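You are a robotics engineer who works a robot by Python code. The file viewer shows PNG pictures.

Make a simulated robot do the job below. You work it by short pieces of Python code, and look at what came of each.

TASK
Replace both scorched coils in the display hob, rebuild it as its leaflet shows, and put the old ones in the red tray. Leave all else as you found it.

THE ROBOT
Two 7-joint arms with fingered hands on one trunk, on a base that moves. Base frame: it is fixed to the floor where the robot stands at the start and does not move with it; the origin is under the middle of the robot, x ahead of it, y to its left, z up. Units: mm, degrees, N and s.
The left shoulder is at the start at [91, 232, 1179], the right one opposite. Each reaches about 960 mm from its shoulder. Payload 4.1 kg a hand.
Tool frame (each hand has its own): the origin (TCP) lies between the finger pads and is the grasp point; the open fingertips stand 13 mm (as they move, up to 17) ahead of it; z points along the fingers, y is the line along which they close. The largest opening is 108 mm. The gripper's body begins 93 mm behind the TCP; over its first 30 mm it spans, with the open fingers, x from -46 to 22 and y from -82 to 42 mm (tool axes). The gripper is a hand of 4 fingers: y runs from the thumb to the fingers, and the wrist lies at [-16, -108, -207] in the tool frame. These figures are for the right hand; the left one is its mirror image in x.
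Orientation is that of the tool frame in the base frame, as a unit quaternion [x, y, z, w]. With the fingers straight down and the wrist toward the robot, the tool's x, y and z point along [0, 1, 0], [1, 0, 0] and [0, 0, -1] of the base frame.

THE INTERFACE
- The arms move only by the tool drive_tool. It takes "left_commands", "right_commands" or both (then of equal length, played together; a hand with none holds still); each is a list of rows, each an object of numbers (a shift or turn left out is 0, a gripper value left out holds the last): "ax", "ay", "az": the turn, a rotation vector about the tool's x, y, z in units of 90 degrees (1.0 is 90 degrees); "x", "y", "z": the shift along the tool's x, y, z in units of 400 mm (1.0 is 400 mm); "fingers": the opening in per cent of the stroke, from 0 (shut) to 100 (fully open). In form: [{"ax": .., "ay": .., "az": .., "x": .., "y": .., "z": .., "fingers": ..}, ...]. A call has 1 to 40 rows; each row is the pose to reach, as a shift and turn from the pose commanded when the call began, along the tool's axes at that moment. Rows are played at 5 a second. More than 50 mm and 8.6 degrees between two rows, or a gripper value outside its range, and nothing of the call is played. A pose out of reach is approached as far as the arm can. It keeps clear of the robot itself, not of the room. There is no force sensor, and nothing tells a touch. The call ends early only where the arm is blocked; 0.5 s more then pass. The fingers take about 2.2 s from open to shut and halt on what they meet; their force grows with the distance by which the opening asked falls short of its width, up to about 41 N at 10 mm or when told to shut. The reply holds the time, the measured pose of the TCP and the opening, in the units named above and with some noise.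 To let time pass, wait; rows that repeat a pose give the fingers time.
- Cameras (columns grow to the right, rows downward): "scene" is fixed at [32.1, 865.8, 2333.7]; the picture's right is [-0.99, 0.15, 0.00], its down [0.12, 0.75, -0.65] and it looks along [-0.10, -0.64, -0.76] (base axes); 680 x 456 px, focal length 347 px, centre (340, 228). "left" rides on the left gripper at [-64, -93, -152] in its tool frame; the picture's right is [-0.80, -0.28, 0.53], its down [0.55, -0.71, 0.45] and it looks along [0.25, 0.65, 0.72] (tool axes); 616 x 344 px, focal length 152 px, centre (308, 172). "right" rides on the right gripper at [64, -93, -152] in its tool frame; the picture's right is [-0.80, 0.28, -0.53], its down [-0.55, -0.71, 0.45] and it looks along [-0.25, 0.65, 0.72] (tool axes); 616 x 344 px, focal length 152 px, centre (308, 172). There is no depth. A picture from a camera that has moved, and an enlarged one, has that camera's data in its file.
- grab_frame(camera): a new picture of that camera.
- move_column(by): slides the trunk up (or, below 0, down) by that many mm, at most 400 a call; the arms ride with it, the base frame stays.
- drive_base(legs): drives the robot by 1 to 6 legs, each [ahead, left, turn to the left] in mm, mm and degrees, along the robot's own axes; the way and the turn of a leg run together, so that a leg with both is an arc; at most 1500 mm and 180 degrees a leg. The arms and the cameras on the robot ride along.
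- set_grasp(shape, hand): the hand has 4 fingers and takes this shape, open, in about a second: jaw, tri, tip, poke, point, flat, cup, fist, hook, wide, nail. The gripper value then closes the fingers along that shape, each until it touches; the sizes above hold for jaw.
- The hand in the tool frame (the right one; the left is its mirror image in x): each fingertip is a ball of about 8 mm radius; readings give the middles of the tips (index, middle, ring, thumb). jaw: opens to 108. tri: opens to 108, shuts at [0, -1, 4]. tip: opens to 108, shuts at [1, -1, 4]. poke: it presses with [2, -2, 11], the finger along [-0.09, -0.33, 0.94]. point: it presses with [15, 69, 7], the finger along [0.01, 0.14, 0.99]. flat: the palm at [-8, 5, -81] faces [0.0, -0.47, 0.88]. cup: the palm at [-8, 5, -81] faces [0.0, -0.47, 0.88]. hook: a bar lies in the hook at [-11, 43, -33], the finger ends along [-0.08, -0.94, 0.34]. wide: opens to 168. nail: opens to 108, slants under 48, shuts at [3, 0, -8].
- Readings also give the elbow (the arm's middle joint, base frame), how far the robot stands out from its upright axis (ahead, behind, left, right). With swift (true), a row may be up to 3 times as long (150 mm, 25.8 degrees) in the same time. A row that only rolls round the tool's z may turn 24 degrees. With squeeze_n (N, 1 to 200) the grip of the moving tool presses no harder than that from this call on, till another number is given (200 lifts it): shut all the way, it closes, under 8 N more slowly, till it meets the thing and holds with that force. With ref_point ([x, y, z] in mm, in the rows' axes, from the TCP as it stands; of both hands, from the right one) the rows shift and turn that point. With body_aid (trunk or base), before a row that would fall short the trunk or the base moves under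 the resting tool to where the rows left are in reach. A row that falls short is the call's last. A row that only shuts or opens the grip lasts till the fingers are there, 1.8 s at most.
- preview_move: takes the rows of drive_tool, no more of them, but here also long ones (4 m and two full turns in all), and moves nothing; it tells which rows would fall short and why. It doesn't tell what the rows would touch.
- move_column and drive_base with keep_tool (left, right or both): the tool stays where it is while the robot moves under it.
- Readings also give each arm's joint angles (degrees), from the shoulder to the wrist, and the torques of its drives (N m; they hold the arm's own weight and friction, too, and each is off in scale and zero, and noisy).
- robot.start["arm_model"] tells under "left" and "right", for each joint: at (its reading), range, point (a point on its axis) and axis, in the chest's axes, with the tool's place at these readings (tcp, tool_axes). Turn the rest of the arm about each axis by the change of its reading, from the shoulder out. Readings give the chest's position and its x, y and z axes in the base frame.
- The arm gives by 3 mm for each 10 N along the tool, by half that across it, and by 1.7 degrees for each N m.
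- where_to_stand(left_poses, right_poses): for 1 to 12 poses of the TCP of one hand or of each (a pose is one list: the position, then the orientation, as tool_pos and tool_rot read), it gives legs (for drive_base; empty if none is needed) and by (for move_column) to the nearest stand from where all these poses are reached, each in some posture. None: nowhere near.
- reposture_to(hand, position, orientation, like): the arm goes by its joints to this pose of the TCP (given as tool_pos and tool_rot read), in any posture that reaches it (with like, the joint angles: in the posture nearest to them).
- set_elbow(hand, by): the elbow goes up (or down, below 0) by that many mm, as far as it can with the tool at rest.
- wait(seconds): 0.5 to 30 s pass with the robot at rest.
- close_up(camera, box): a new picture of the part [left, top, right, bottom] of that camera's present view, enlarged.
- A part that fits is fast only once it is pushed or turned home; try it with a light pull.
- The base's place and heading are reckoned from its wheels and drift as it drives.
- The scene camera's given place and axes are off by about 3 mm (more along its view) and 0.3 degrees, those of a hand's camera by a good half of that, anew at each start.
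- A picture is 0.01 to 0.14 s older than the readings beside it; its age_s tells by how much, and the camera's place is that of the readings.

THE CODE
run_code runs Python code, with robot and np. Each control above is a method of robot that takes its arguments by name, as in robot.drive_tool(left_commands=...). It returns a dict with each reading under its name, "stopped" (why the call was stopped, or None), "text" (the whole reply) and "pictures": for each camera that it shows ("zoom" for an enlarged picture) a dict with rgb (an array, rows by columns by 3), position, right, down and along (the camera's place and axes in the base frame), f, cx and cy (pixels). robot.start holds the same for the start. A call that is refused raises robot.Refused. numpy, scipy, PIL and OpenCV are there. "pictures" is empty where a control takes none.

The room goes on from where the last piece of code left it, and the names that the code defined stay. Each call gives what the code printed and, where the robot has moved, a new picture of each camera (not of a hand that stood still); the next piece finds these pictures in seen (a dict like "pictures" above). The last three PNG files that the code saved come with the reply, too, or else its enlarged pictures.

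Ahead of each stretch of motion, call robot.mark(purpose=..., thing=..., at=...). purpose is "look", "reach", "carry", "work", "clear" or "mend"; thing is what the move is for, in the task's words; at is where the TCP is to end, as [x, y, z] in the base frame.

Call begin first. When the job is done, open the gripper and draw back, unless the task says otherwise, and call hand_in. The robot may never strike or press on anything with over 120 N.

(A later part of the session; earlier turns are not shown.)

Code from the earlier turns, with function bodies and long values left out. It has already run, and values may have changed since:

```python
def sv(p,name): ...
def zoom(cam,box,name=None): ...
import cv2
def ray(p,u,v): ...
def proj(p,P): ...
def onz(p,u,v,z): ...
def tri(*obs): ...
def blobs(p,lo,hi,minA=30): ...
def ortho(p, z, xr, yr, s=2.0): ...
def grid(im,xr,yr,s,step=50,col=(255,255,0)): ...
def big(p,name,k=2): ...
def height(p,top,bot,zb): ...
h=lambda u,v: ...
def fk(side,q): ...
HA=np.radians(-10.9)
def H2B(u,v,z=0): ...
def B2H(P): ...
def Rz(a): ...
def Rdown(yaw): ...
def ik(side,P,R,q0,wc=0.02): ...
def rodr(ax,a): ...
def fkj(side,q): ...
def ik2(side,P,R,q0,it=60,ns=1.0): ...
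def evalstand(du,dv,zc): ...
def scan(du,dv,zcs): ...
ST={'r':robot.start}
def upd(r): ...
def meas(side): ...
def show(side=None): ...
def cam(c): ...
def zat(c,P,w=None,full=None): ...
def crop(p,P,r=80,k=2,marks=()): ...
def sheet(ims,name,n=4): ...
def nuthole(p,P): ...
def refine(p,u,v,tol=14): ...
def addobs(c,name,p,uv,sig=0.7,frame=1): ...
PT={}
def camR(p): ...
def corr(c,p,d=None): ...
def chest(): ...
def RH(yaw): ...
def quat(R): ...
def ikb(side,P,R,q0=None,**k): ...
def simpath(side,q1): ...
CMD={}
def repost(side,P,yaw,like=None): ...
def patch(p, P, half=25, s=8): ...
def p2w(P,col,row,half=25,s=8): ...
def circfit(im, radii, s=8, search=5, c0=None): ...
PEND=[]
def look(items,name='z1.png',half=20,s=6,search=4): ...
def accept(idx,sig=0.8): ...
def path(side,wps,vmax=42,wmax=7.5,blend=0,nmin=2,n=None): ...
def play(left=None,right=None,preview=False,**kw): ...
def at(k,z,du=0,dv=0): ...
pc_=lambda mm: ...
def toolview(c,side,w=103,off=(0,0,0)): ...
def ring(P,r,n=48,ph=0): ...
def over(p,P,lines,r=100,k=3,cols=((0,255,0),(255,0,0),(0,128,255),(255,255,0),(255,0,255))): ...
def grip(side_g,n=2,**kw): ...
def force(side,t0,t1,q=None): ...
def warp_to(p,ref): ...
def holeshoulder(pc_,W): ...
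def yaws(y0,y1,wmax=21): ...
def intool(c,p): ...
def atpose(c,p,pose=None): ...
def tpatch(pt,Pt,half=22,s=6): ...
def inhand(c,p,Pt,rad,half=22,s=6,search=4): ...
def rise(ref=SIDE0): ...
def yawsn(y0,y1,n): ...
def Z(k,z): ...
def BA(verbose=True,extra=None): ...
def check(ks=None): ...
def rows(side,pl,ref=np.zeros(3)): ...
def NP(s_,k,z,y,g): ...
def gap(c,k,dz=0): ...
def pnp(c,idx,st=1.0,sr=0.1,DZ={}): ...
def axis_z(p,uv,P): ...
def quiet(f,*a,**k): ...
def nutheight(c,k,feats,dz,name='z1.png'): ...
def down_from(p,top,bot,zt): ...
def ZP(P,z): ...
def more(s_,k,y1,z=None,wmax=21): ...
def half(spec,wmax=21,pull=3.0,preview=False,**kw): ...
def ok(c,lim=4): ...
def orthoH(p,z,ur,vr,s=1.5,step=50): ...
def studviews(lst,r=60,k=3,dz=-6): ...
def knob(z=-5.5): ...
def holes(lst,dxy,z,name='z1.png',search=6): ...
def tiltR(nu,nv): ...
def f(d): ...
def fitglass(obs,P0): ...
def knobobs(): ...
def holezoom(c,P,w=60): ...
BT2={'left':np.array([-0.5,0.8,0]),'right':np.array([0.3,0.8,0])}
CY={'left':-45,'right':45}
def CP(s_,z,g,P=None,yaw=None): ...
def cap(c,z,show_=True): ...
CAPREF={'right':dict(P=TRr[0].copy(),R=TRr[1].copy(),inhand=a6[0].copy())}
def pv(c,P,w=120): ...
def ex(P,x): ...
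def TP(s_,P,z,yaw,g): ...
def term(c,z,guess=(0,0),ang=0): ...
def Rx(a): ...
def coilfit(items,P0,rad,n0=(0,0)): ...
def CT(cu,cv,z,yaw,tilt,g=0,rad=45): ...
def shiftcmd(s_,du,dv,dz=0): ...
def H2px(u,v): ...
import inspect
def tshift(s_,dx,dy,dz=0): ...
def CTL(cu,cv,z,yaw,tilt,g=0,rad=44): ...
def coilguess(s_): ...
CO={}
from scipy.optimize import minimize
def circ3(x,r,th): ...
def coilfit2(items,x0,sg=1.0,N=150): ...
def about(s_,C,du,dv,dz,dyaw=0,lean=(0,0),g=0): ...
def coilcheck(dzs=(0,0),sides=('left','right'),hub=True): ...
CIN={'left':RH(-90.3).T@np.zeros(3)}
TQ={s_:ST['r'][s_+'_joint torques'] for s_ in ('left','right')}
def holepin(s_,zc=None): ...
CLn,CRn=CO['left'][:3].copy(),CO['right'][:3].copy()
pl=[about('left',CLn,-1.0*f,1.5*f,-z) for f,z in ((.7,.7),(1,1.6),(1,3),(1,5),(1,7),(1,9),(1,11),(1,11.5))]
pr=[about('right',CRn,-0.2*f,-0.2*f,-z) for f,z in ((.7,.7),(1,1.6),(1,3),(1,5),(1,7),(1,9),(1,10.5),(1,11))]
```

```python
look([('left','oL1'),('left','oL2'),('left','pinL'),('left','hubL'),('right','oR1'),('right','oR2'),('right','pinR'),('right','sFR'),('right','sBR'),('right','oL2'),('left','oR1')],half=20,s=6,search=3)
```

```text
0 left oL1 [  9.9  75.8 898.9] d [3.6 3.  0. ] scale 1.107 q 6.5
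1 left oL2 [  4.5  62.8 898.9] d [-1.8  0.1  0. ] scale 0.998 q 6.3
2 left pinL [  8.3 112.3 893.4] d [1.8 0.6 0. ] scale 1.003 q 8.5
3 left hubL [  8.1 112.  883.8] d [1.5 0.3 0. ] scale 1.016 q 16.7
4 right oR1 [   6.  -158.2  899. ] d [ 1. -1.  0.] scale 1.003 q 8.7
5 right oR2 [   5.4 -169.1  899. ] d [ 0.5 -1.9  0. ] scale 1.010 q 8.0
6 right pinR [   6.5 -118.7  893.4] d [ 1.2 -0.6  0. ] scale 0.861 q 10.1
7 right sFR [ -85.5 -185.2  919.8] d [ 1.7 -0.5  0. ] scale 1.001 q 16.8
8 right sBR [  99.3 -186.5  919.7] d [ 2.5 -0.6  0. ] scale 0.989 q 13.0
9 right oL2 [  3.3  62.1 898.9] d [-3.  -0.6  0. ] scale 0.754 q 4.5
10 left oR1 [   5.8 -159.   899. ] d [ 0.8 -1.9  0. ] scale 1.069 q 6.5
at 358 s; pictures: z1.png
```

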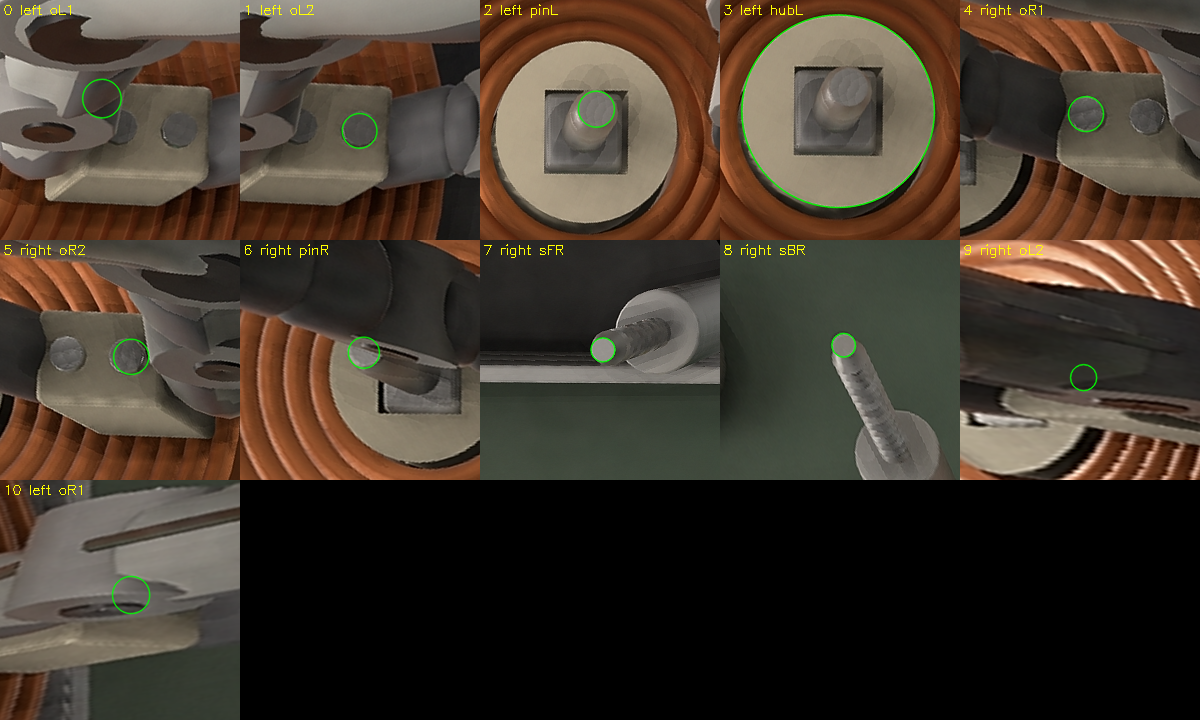

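```python
robot.mark(purpose='work',thing='seat both new coils, terminals to the right',at=[float(x) for x in CMD['left'][0]])
CLn=ZP(PT['hubL'],882.5);CRn=ZP(PT['hubR'],882.5)
pl=[about('left',CLn,0.3*f,0,-1.5*f,3.0*f) for f in (.33,.67,1,1)]
pr=[about('right',CRn,0.2*f,0,-1.2*f,1.5*f) for f in (.33,.67,1,1)]
play(left=pl,right=pr)
for s_ in TQ: print(s_,force(s_,TQ[s_],ST['r'][s_+'_joint torques'])[0])
robot.mark(purpose='clear',thing='the two new coils',at=[float(x) for x in CMD['left'][0]])
play(**{s_:[(CMD[s_][0]+[0,0,z],CMD[s_][1],g) for z,g in ((.7,pc_(18)),(1.5,pc_(26)),(2,pc_(32)),(2,pc_(32)))] for s_ in ('left','right')})
look([('left','oL1'),('left','oL2'),('left','pinL'),('left','hubL'),('right','oR1'),('right','oR2'),('right','sFR'),('right','sBR')],half=20,s=6,search=3)
```

```text
left t 359.7 hob [  7.4  67.7 895.5] err [-0.5 -1.1  2.1] rot [-0.1, 0.1, -0.0] w 19.0 tips [-1.1, 14.6, 3.5] [0.2, -15.9, 2.4] q [41, 59, -36, 118, 90, -76, -30]
right t 359.7 hob [   6.9 -164.4  894.3] err [ 0.6 -0.2  1.3] rot [-0.1, 0.0, -0.1] w 22.3 tips [0.6, 16.9, 2.9] [-0.1, -13.7, 1.4] q [71, 51, -77, 116, 91, -41, -15]
left [ 0.5  1.2 -3.4]
right [ 0.1 -2.4 -3.6]
left t 361.6 hob [  6.3  67.7 897.5] err [-1.6 -1.1  2.1] rot [-0.0, 0.1, -0.0] w 37.4 tips [-0.4, 30.8, 5.5] [2.3, -25.0, 2.9] q [41, 59, -36, 118, 90, -76, -30]
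right t 361.6 hob [   7.2 -163.8  894.5] err [ 0.9  0.4 -0.5] rot [-0.0, 0.2, -0.1] w 30.4 tips [0.1, 24.6, 4.1] [-2.2, -23.7, 2.8] q [71, 50, -77, 116, 91, -41, -16]
0 left oL1 [  6.6  72.1 898.9] d [ 0.3 -0.7  0. ] scale 1.018 q 8.1
1 left oL2 [  6.8  62.2 898.9] d [ 0.5 -0.5  0. ] scale 1.040 q 9.1
2 left pinL [  7.2 111.  893.4] d [ 0.6 -0.7  0. ] scale 1.003 q 8.8
3 left hubL [  6.9 110.9 883.8] d [ 0.3 -0.7  0. ] scale 1.021 q 15.4
4 right oR1 [   5.5 -158.4  899. ] d [ 0.5 -1.2  0. ] scale 1.010 q 7.5
5 right oR2 [   5.2 -168.9  899. ] d [ 0.2 -1.7  0. ] scale 0.998 q 6.9
6 right sFR [ -85.9 -185.1  919.8] d [ 1.3 -0.4  0. ] scale 0.989 q 15.4
7 right sBR [  98.5 -186.8  919.7] d [ 1.7 -0.9  0. ] scale 0.992 q 12.8
at 362 s; pictures: scene, right, left, z1.png
```

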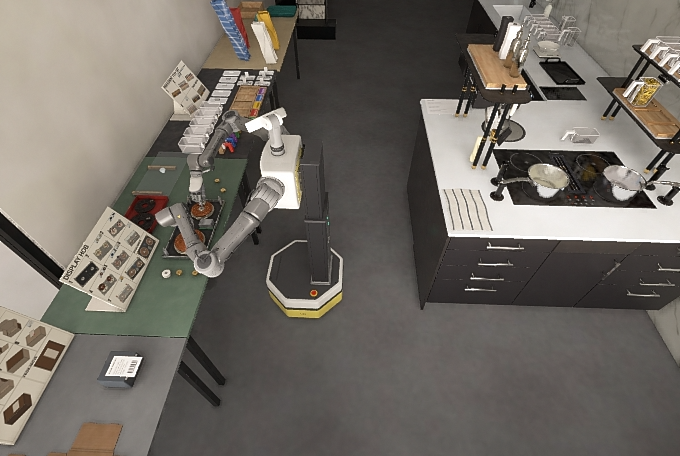

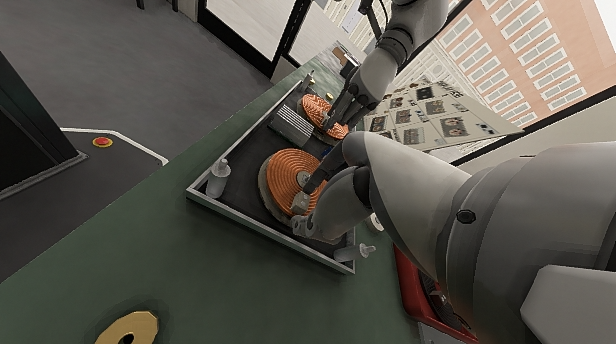

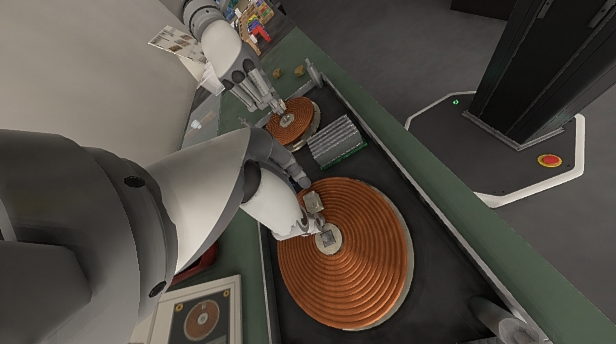

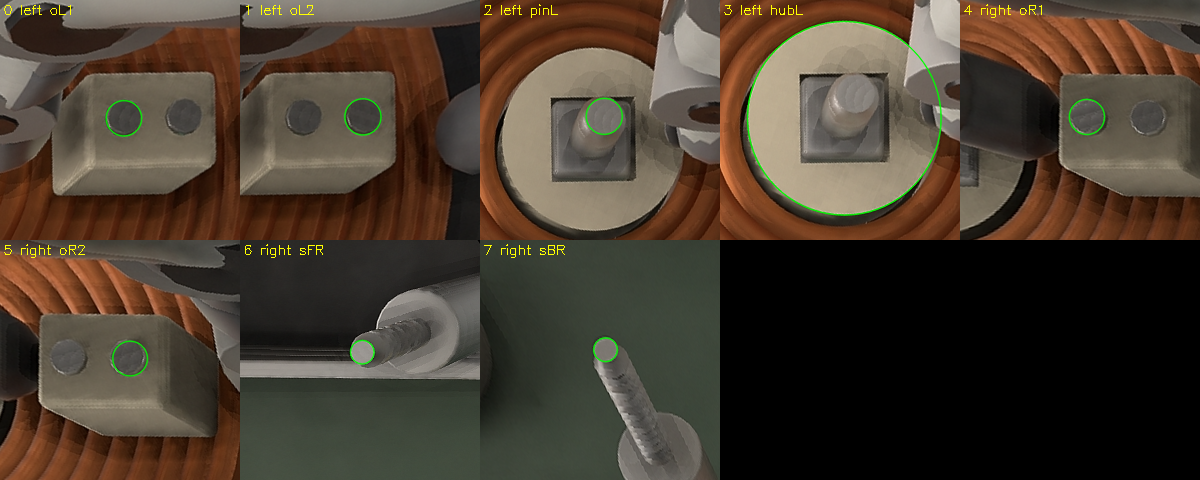

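```python
print(CAPREF,BT2,CY)
PKc={s_:CAPREF[s_]['park'] for s_ in CAPREF}
print({k:v for k,v in PKc.items()})
```

```text
{'right': {'P': array([ 612.8, -619.9,  897. ]), 'R': array([[-0.6,  0.8,  0. ],
       [ 0.8,  0.6,  0. ],
       [ 0. ,  0. , -1. ]]), 'inhand': array([-1.9,  1.6, -1.2]), 'park': array([ 791.2, -625.1,  864. ]), 'parkhand': array([-1.6,  0.3, -1.2])}, 'left': {'P': array([ 658.9, -393.8,  896.5]), 'R': array([[ 0.8,  0.6,  0. ],
       [ 0.6, -0.8,  0. ],
       [ 0. ,  0. , -1. ]]), 'inhand': array([-1.1,  1.6, -2.7]), 'park': array([ 754.3, -208.6,  865. ]), 'parkhand': array([-0.1, -0.4, -2. ])}} {'left': array([-0.5,  0.8,  0. ]), 'right': array([0.3, 0.8, 0. ])} {'left': -45, 'right': 45}
{'right': array([ 791.2, -625.1,  864. ]), 'left': array([ 754.3, -208.6,  865. ])}
at 362 s; pictures: none, as the robot has not moved
```

```python
robot.mark(purpose='reach',thing='the two white caps',at=[float(x) for x in CAPREF['left']['park']])
pls={}
for s_ in ('left','right'):
    P,R=CMD[s_];K_=CAPREF[s_]['park'];Rc=RH(CY[s_])
    y0=-87.3 if s_=='left' else 88.7
    pls[s_]=path(s_,[(ZP(P,915),R,pc_(32),12),(ZP(P,948),RH(y0+(CY[s_]-y0)*.1),pc_(36),25),(ZP(K_,946),RH(y0+(CY[s_]-y0)*.9),pc_(56)),(ZP(K_,885),Rc,pc_(56),25)],blend=0.8)
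print({k:len(v) for k,v in pls.items()})
play(**pls)
ims=[]
for s_ in ('left','right'):
    W_,im=cap(s_,CMD[s_][0][2]-CAPREF[s_]['park'][2]+CAPREF[s_]['parkhand'][2]);ims.append(im)
sheet(ims,'z1.png',2)
```

```text
{'left': 13, 'right': 12}
left t 364.7 hob [ 66.  313.4 887.6] err [1.  1.4 2.6] rot [-0.2, -0.1, -0.0] w 55.5 tips [0.3, 35.5, 4.6] [3.1, -35.6, 3.1] q [23, 74, -21, 102, 91, -59, -24]
right t 364.7 hob [178.8 -89.1 887.1] err [-1.2  0.9  2.1] rot [-0.3, -0.0, 0.4] w 54.4 tips [0.1, 36.3, 4.7] [-2.9, -35.6, 2.9] q [77, 30, -81, 86, 61, -46, 36]
    left cap [-2.3 -2.4 18. ] 0.997 24
    right cap [-2.   0.2 19.8] 0.992 24
at 365 s; pictures: scene, right, left, z1.png
```

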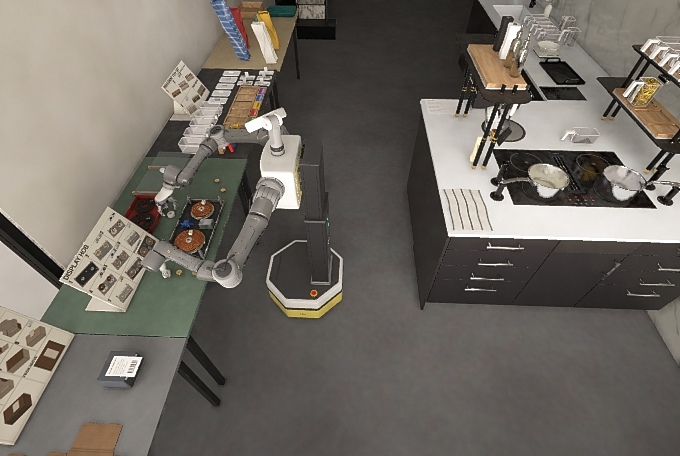

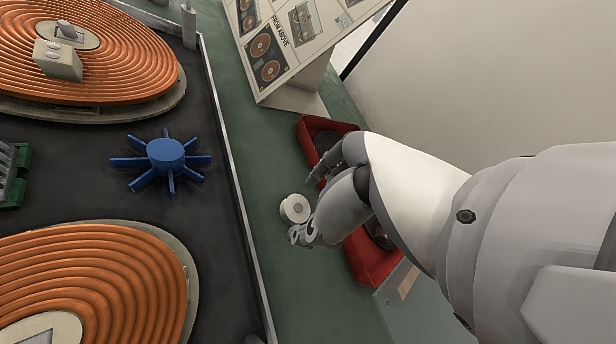

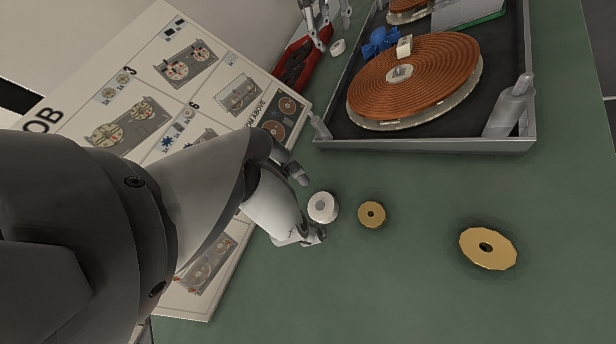

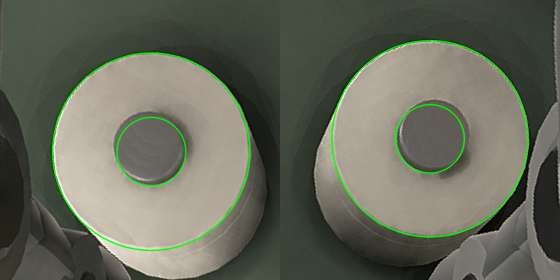

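```python
a=tshift('left',-0.8,-1.2,20.5);b=tshift('right',-2.3,0.3,20.5)
play(left=path('left',[a+(pc_(54),9)]),right=path('right',[b+(pc_(54),9)]))
ims=[];Wc={}
for s_ in ('left','right'):
    Wc[s_],im=cap(s_,-2.0 if s_=='left' else -1.3);ims.append(im)
sheet(ims,'z1.png',2)
```

```text
left t 365.9 hob [ 62.6 311.9 865.2] err [-1.  -0.4  0.7] rot [-0.2, -0.1, -0.0] w 55.9 tips [0.3, 35.5, 4.6] [3.2, -34.3, 2.5] q [21, 73, -22, 102, 90, -58, -25]
right t 365.9 hob [183.1 -91.6 863.8] err [ 1.3 -0.2 -0.7] rot [-0.2, 0.1, 0.4] w 56.1 tips [0.9, 35.6, 5.6] [-3.1, -34.8, 3.3] q [76, 29, -83, 84, 61, -44, 35]
    left cap [ 0.8 -0.3 -2. ] 0.999 18
    right cap [ 0.9 -0.4 -1.3] 0.991 20
at 366 s; pictures: scene, right, left, z1.png
```

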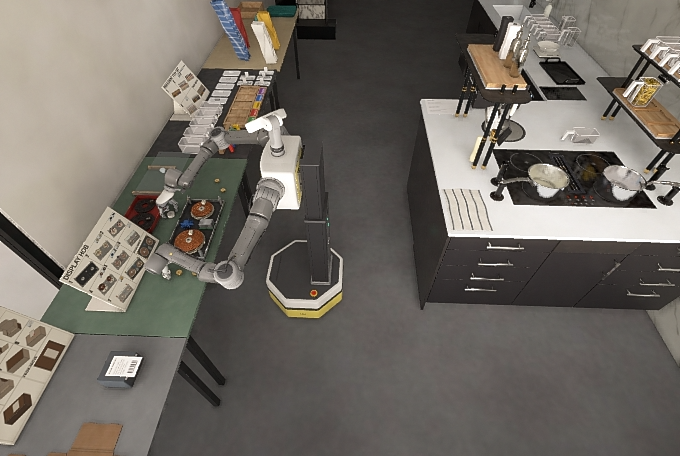

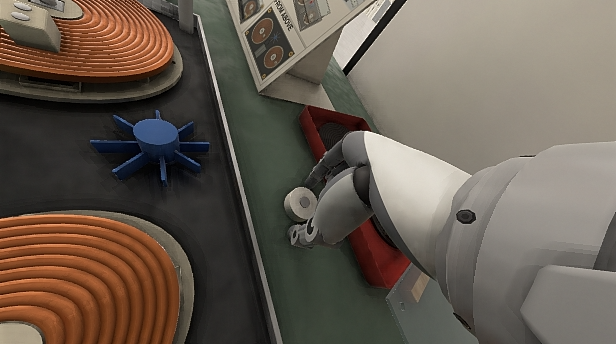

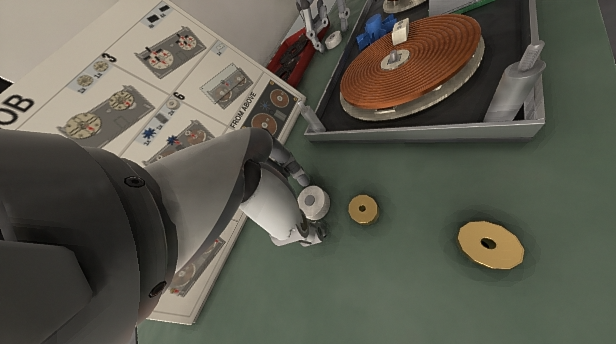

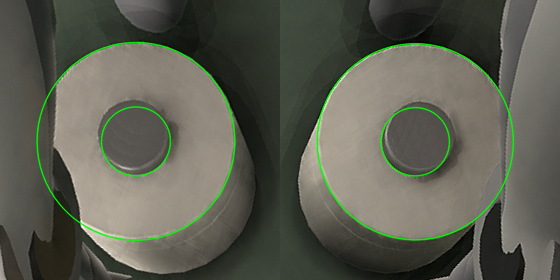

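```python
a=tshift('left',0.4,-0.5);b=tshift('right',1.3,-0.6)
play(left=[a+(pc_(50),)]+[a+(0,)]*3,right=[b+(pc_(50),)]+[b+(0,)]*3,squeeze_n=26)
ims=[]
for s_ in ('left','right'):
    Wc[s_],im=cap(s_,-2.0 if s_=='left' else -1.3);ims.append(im)
sheet(ims,'z1.png',2)
```

```text
left t 367.8 hob [ 63.1 311.2 866.4] err [-0.4 -1.7  1.9] rot [-0.1, -0.2, -0.0] w 32.6 tips [0.7, 21.5, 3.9] [2.1, -25.1, 3.4] q [21, 73, -22, 102, 90, -58, -25]
right t 367.8 hob [179.3 -90.2 865.3] err [-1.2  0.7  0.8] rot [-0.3, -0.0, 0.4] w 33.1 tips [1.3, 23.2, 3.7] [-2.3, -26.3, 2.6] q [76, 29, -83, 85, 60, -45, 36]
    left cap [-0.8 -2.9 -2. ] 0.989 15
    right cap [-0.4 -1.7 -1.3] 1.009 16
at 368 s; pictures: scene, right, left, z1.png
```

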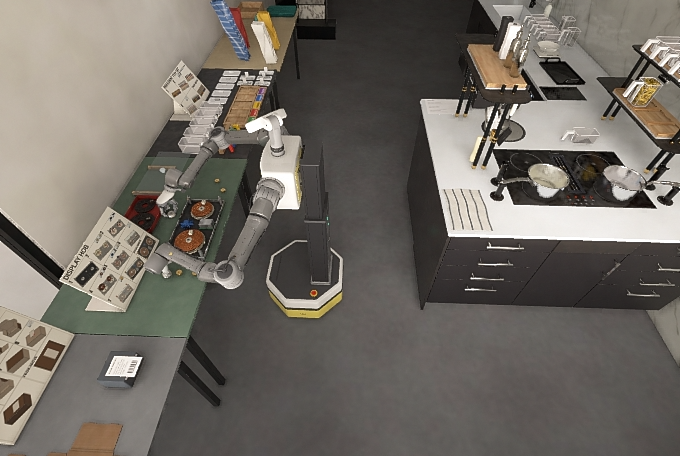

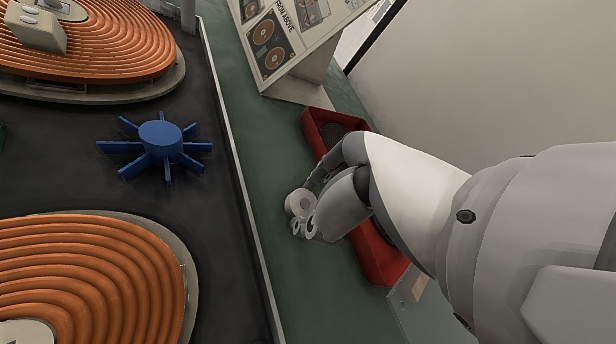

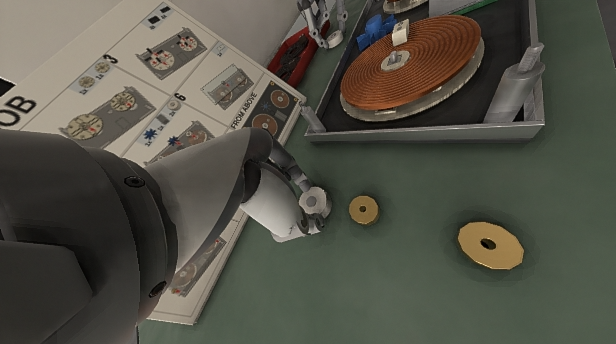

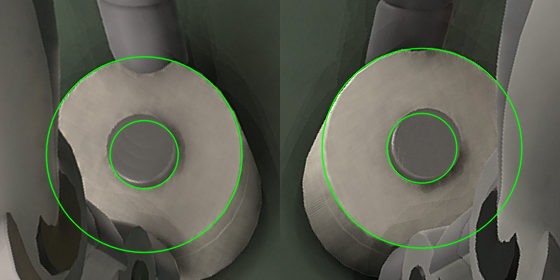

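```python
robot.mark(purpose='carry',thing='the two white caps onto their pins',at=[float(x) for x in CAPREF['left']['P']])
pls={}
for s_,k in (('left','pinL'),('right','pinR')):
    P,R=CMD[s_];off=R@np.array([Wc[s_][0],Wc[s_][1]+0.7,0]);T=PT[k]-off
    pls[s_]=path(s_,[(ZP(P,878),R,0,9),(ZP(P,942),R,0,28),(ZP(T,942),R,0),(ZP(T,911),R,0,16)],blend=0.8)
play(**pls)
def capcheck(sides=('left','right')):
    ims=[];cam('left');cam('right')
    for s_ in sides:
        o_='left' if s_=='right' else 'right';P,R=meas(s_)
        Wc[s_],im=cap(s_,-1.3);ims.append(im)
        print('    cap at',B2H(P+R@Wc[s_]))
    sheet(ims,'z1.png',2)
    ims=[]
    for s_ in sides:
        o_='left' if s_=='right' else 'right';P,R=meas(s_)
        ims+=[pv(s_,P-[0,0,12],103)['rgb'],pv(o_,P-[0,0,10],60)['rgb']]
    sheet(ims,'z2.png',2)
capcheck()
```

```text
left t 370.7 hob [ 10.  111.  913.1] err [1.3 0.3 2.1] rot [-0.2, -0.1, -0.0] w 29.8 tips [-2.4, 21.9, 4.0] [2.1, -25.1, 3.4] q [28, 67, -31, 130, 65, -64, 16]
right t 370.7 hob [   5.  -117.7  911.4] err [-0.6 -0.5  0.4] rot [-0.2, 0.1, 0.2] w 32.7 tips [1.3, 23.2, 3.7] [-2.1, -25.3, 1.9] q [72, 43, -82, 125, 43, -61, 61]
    left cap [-1.  -1.4 -1.3] 0.999 14
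    cap at [  8.3 111.3 914.4]
    right cap [-1.3 -0.7 -1.3] 1.015 15
    cap at [   5.5 -119.   912.7]
at 371 s; pictures: scene, right, left, z1.png, z2.png
```

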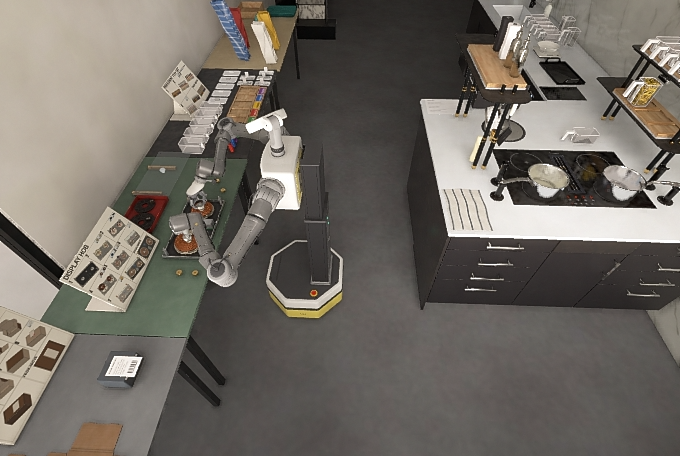

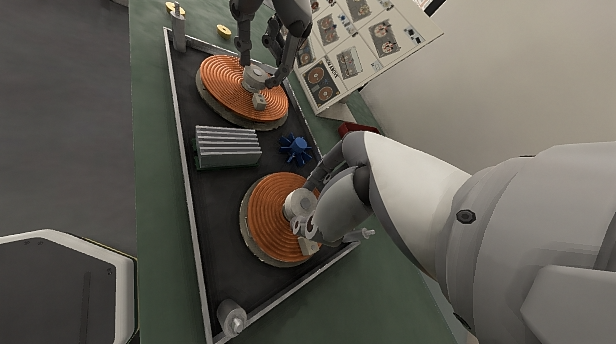

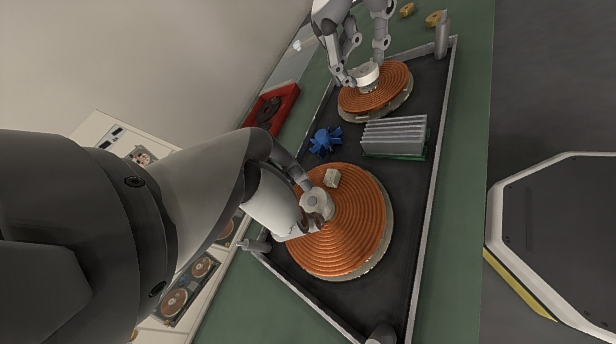

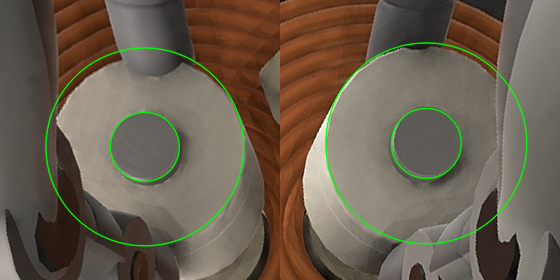

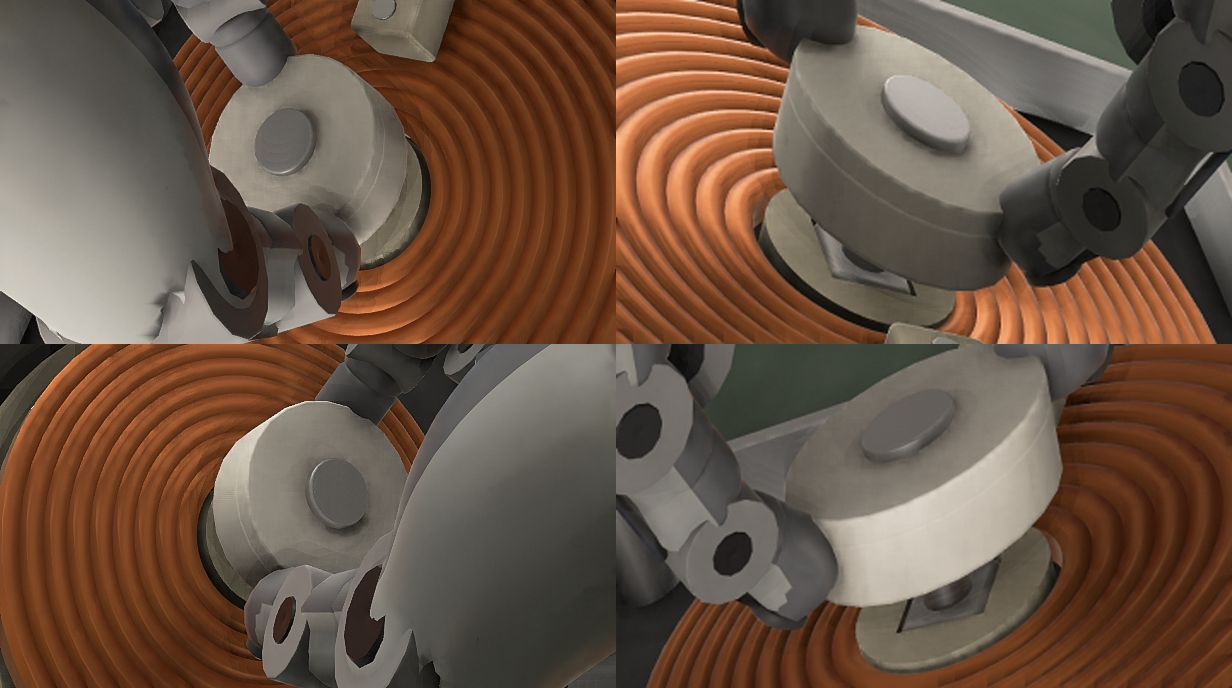

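```python
look([('left','oL1'),('left','oL2'),('left','sBL'),('left','sFR'),('left','sFL'),('right','sFR'),('right','sBR'),('right','oR2'),('right','oL1'),('right','oL2'),('right','sFL')],half=14,s=8,search=4)
```

```text
0 left oL1 [  7.6  72.7 898.9] d [ 1.2 -0.   0. ] scale 1.025 q 7.3
1 left oL2 [  8.2  62.9 898.9] d [1.9 0.1 0. ] scale 0.991 q 7.9
2 left sBL [ 95.2 201.7 919.8] d [-3.7  3.8  0. ] scale 0.888 q 10.1
3 left sFR [ -86.3 -183.2  919.8] d [0.9 1.6 0. ] scale 1.080 q 8.5
out left sFL
4 right sFR [ -86.6 -184.3  919.8] d [0.6 0.5 0. ] scale 0.993 q 10.2
5 right sBR [  97.6 -185.4  919.7] d [0.7 0.4 0. ] scale 0.986 q 10.3
6 right oR2 [  11.2 -172.2  899. ] d [ 6.3 -4.9  0. ] scale 0.001 q 14.7
7 right oL1 [  6.9  73.3 898.9] d [0.5 0.6 0. ] scale 1.076 q 10.8
8 right oL2 [  7.1  63.4 898.9] d [0.8 0.7 0. ] scale 1.091 q 10.4
9 right sFL [-83.9 200.6 919.8] d [0.9 1.4 0. ] scale 0.998 q 18.0
at 371 s; pictures: z1.png
```

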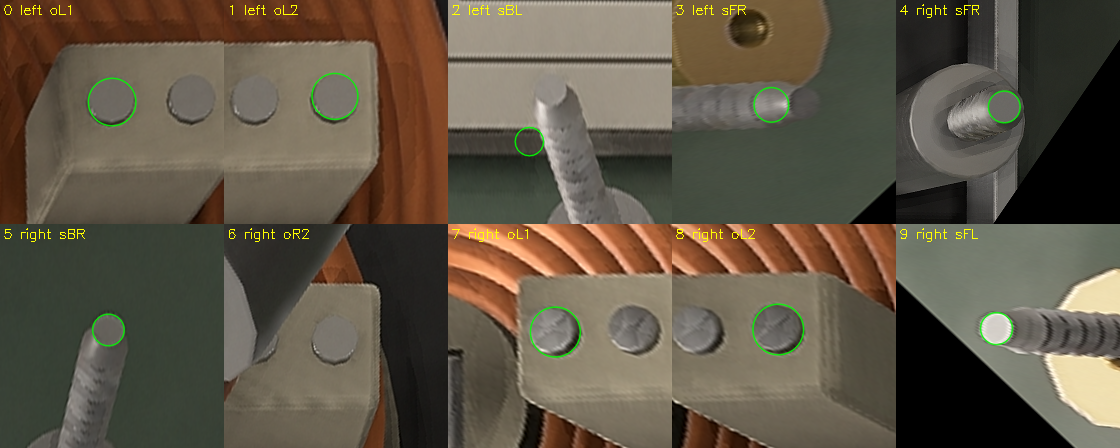

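```python
def manual(i,col,row,half=14,s=8):
    c,k,p,uv,W=PEND[i];W=p2w(PT[k],col,row,half,s);PEND[i]=(c,k,p,proj(corr(c,p),W),W)
manual(2,553-448,92);manual(6,335-224,340-224)
FX={'left':pnp('left',[0,1,2]),'right':pnp('right',[4,5,6,7,8,9])}
def capfit(s_,pics,x0,H=14,sg=(1,1,1,3,3)):
    G=[]
    for p in pics:
        g=cv2.GaussianBlur(p['rgb'].astype(np.float32),(0,0),1.3);G.append((p,cv2.Sobel(g,-1,1,0),cv2.Sobel(g,-1,0,1)))
    th=np.linspace(0,2*np.pi,120,endpoint=False)
    def nrm(x): n=Rz(np.degrees(HA))@np.array([x[3]/57.3,x[4]/57.3,1]);return n/np.linalg.norm(n)
    C=[(6.7,1.6,'all'),(19.9,0,'all'),(19.9,-H,'front'),(19.95,-4.0,'front')][:3]
    def curves(x,p):
        n=nrm(x)
        for r,dz,m in C:
            W=circ3(x,r,th)+dz*n;uv=proj(p,W);tg=np.roll(uv,-1,0)-np.roll(uv,1,0);tg/=np.linalg.norm(tg,axis=1)[:,None]
            vis=np.ones(len(th),bool) if m=='all' else ((W-x[:3]-dz*n)*(p['position']-W)).sum(1)>0
            yield uv,tg,vis
    def sc(x):
        t=0
        for p,gx,gy in G:
            for uv,tg,vis in curves(x,p):
                X=(uv[:,0]-.5).astype(np.float32)[None];Y=(uv[:,1]-.5).astype(np.float32)[None]
                v=np.linalg.norm(cv2.remap(gx,X,Y,1)[0]*tg[:,1:]-cv2.remap(gy,X,Y,1)[0]*tg[:,:1],axis=1);t+=np.sqrt(v[vis]).mean()
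        return -t
    rng=np.random.default_rng(0);best=sorted([(sc(x),tuple(x)) for x in x0+rng.normal(size=(500,5))*sg])
    res=[minimize(sc,b[1],method='Nelder-Mead',options=dict(initial_simplex=np.array(b[1])+np.vstack([np.zeros(5),np.diag([.5,.5,.5,2,2])]),maxfev=600)) for b in best[:8]]
    r=min(res,key=lambda r:r.fun);x=r.x;ims=[]
    for p,_,_ in G:
        im=p['rgb'].copy()
        for uv,tg,vis in curves(x,p):
            for q in uv[vis]: cv2.circle(im,(int(q[0]*16-8),int(q[1]*16-8)),12,(0,255,0),-1,cv2.LINE_AA,4)
        ims.append(im)
    print('   cap',s_,'top',B2H(x[:3]),'lean',x[3:].round(1),'bottom',B2H(x[:3]-H*nrm(x)),'q',round(-r.fun,1));return x,ims
ims=[];CX={}
for s_,o_,g in (('left','right',H2B(7,111.3,913.5)),('right','left',H2B(5,-119.3,912.5))):
    pics=[FX[s_](zat(s_,g-[0,0,7],103)),FX[o_](zat(o_,g-[0,0,7],103))]
    CX[s_],im=capfit(s_,pics,np.r_[g,0,0]);ims+=im
sheet(ims,'z2.png',2)
```

```text
pnp [1.27, 0.17, 0.15, -0.0, 0.04, -0.02] res [-1.5, 0.2, 1.4, -0.2, 0.2, 0.1]
pnp [-0.36, 0.34, -0.5, -0.03, 0.0, -0.05] res [-0.4, 0.2, -0.5, 0.5, 3.3, -3.9, 1.0, 0.0, 0.0, 0.2, -0.7, 0.3]
   cap left top [  8.2 110.2 911.6] lean [ 0.3 -0. ] bottom [  8.2 110.2 897.6] q 55.4
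   cap right top [   3.6 -117.4  913.8] lean [-2.  -2.4] bottom [   4.  -116.9  899.8] q 54.0
at 371 s; pictures: z2.png
```

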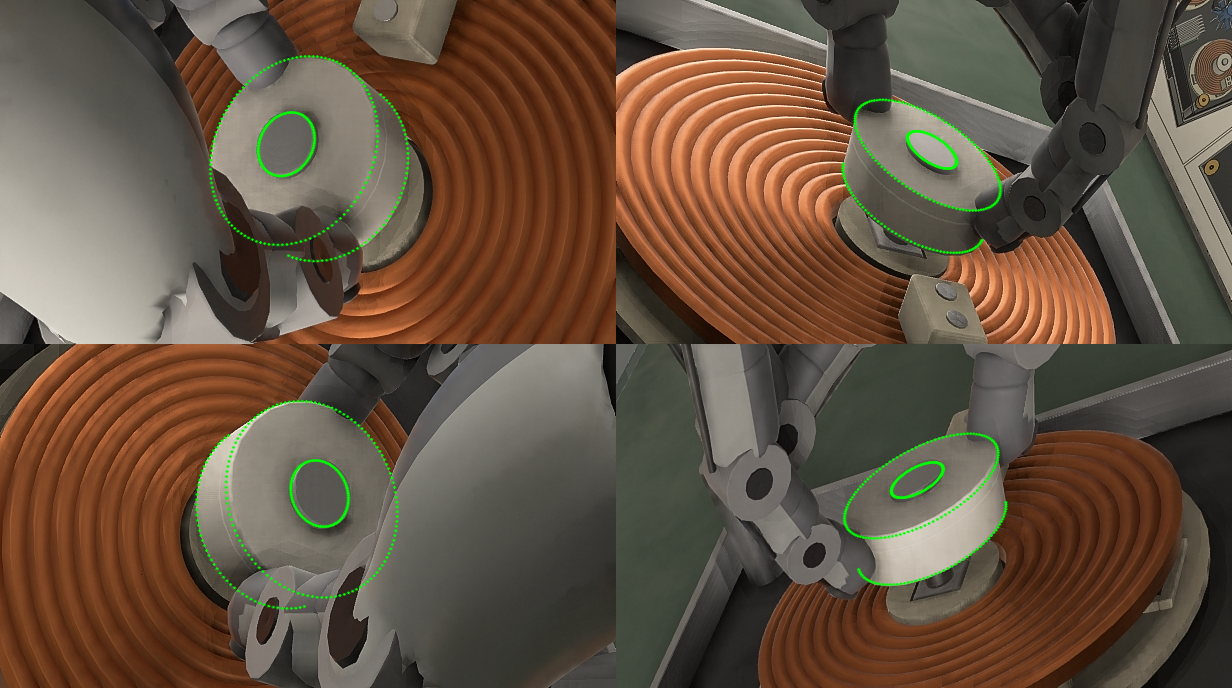

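```python
BLc=CX['left'][:3]-[0,0,14];BRc=H2B(4.0,-116.9,899.8)
pl=[about('left',BLc,-1.4*f,1.3*f,-3*f) for f in (.5,1,1)]
pr=[about('right',BRc,1.1*f,-1.1*f,-4.8*f,0,(-1.6*f,-1.9*f)) for f in (.5,1,1)]
play(left=pl,right=pr)
TQ={s_:ST['r'][s_+'_joint torques'] for s_ in ('left','right')}
def refix():
    quiet(look,[('left','oL1'),('left','oL2'),('left','sBL',PT['sBL']+H2B(1.5,.5)-H2B(0,0)),('right','sFR'),('right','sBR'),('right','oL1'),('right','oL2'),('right','sFL')],half=14,s=8,search=2.5)
    FX['left']=pnp('left',[i for i,e in enumerate(PEND) if e[0]=='left']);FX['right']=pnp('right',[i for i,e in enumerate(PEND) if e[0]=='right'])
def capsnow(zs,sides=('left','right')):
    refix();ims=[]
    for s_,o_,k in (('left','right','pinL'),('right','left','pinR')):
        if s_ not in sides: continue
        g=ZP(PT[k],zs[s_]);pics=[FX[s_](zat(s_,g-[0,0,7],103)),FX[o_](zat(o_,g-[0,0,7],103))]
        CX[s_],im=capfit(s_,pics,np.r_[g,0,0]);ims+=im
    sheet(ims,'z2.png',2)
capsnow({'left':908.6,'right':909})
```

```text
left t 371.9 hob [  8.1 111.5 909.5] err [ 0.7 -0.5  1.5] rot [-0.1, -0.2, -0.0] w 28.9 tips [1.1, 21.1, 4.0] [2.1, -25.1, 3.4] q [28, 68, -31, 131, 64, -63, 16]
right t 371.9 hob [   6.3 -118.4  905.4] err [-0.7 -0.6 -0.8] rot [0.0, 0.2, 0.0] w 32.7 tips [1.3, 23.2, 3.7] [-2.1, -25.3, 1.9] q [74, 42, -82, 123, 46, -62, 60]
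pnp [0.41, -0.33, 0.91, 0.02, 0.03, -0.06] res [-0.1, 0.2, -0.2, -0.5, 0.5, 0.2]
pnp [-0.99, -0.5, 0.14, -0.02, 0.01, -0.0] res [-0.2, 0.0, 0.2, -0.4, 0.6, 0.4, -0.4, -0.1]
   cap left top [  7.  112.  908.1] lean [0.2 0. ] bottom [  6.9 112.  894.1] q 53.9
   cap right top [   6.  -118.5  907.7] lean [0.7 0.4] bottom [   5.8 -118.6  893.7] q 54.0
at 372 s; pictures: scene, right, left, z1.png, z2.png
```

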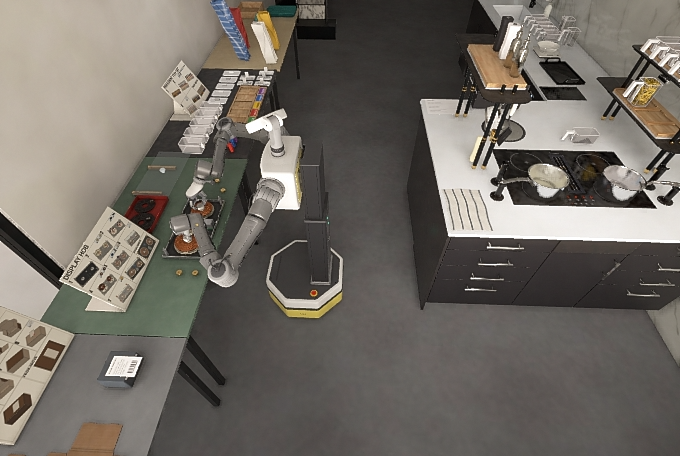

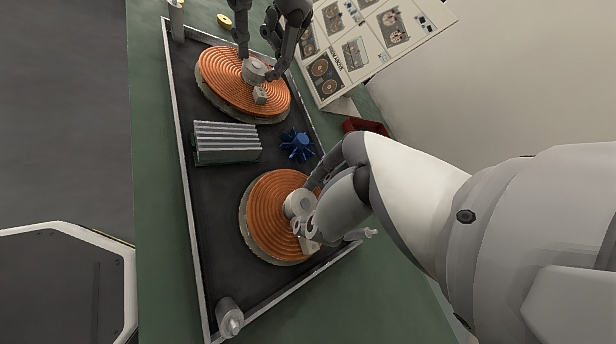

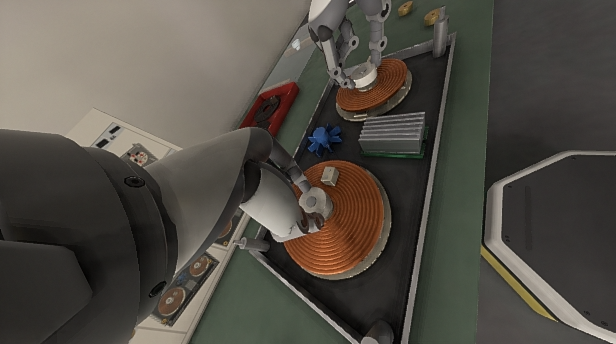

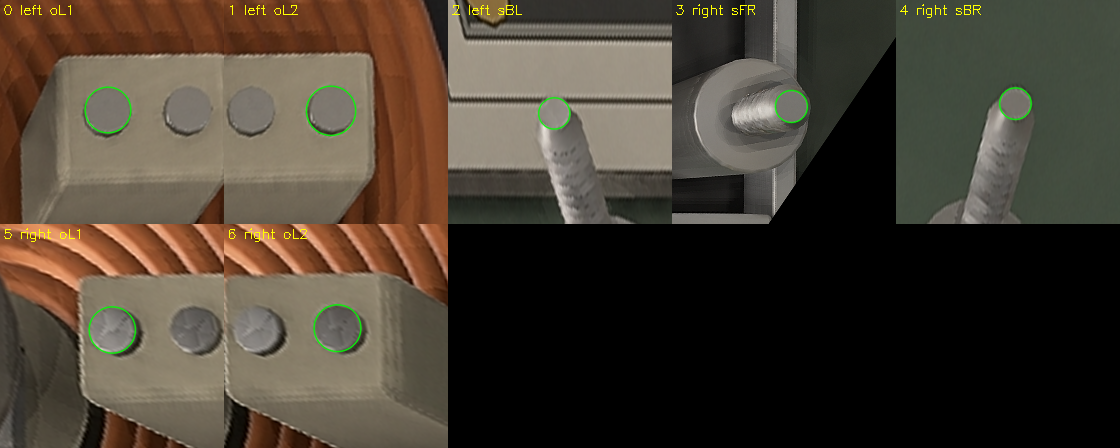

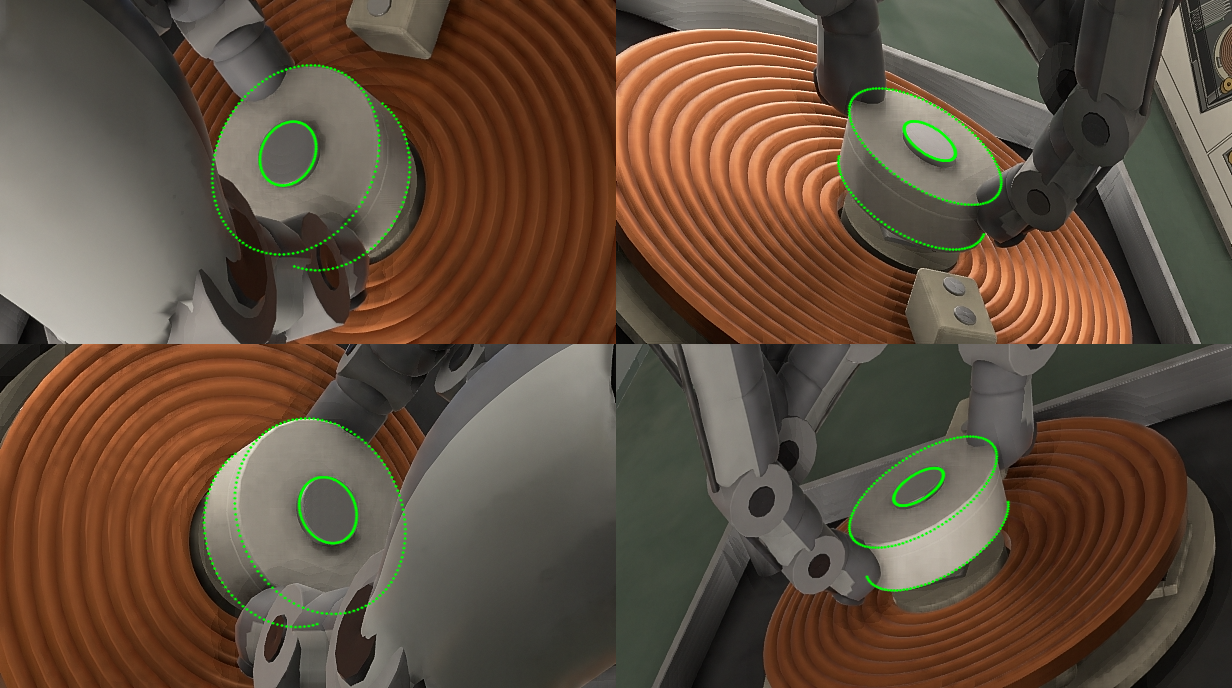

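```python
robot.mark(purpose='work',thing='press both white caps home',at=[float(x) for x in CAPREF['left']['P']])
zs=[1.5,3,5,7,9,11,12.5,14,14]
pl=[about('left',BLc,-0.2,-0.2,-z) for z in zs];pr=[about('right',BRc,-0.5,0.3,-z+.4) for z in zs]
play(left=pl,right=pr)
for s_ in TQ: print(s_,force(s_,TQ[s_],ST['r'][s_+'_joint torques'])[0])
capsnow({'left':899.2,'right':899.2})
```

```text
left t 374.2 hob [  6.1 112.3 900.8] err [-1.   0.5  6.8] rot [-0.3, -0.6, -0.0] w 28.9 tips [-0.1, 23.0, 3.4] [1.9, -23.9, 1.5] q [27, 67, -32, 130, 63, -62, 15]
right t 374.2 hob [   5.9 -117.4  896.4] err [-0.6  0.2  3.8] rot [0.1, -0.1, 0.1] w 32.6 tips [1.3, 23.2, 3.7] [-2.2, -25.4, 2.7] q [72, 41, -82, 122, 44, -61, 60]
left [ -3.1  -3.7 -10.7]
right [ 0.1  2.9 -6.2]
pnp [0.02, 0.5, 0.47, -0.01, 0.01, -0.05] res [-0.7, -0.1, 0.3, -0.1, 0.4, 0.2]
pnp [-0.86, 0.37, 1.14, -0.04, 0.01, 0.04] res [-0.1, -0.1, 0.0, 0.2, 1.1, -0.5, -1.1, 0.8]
   cap left top [  6.  111.6 899.5] lean [0.4 0.3] bottom [  5.9 111.5 885.5] q 54.2
   cap right top [   5.  -118.1  899. ] lean [0.1 1.2] bottom [   4.9 -118.4  885. ] q 56.1
at 374 s; pictures: scene, right, left, z1.png, z2.png
```

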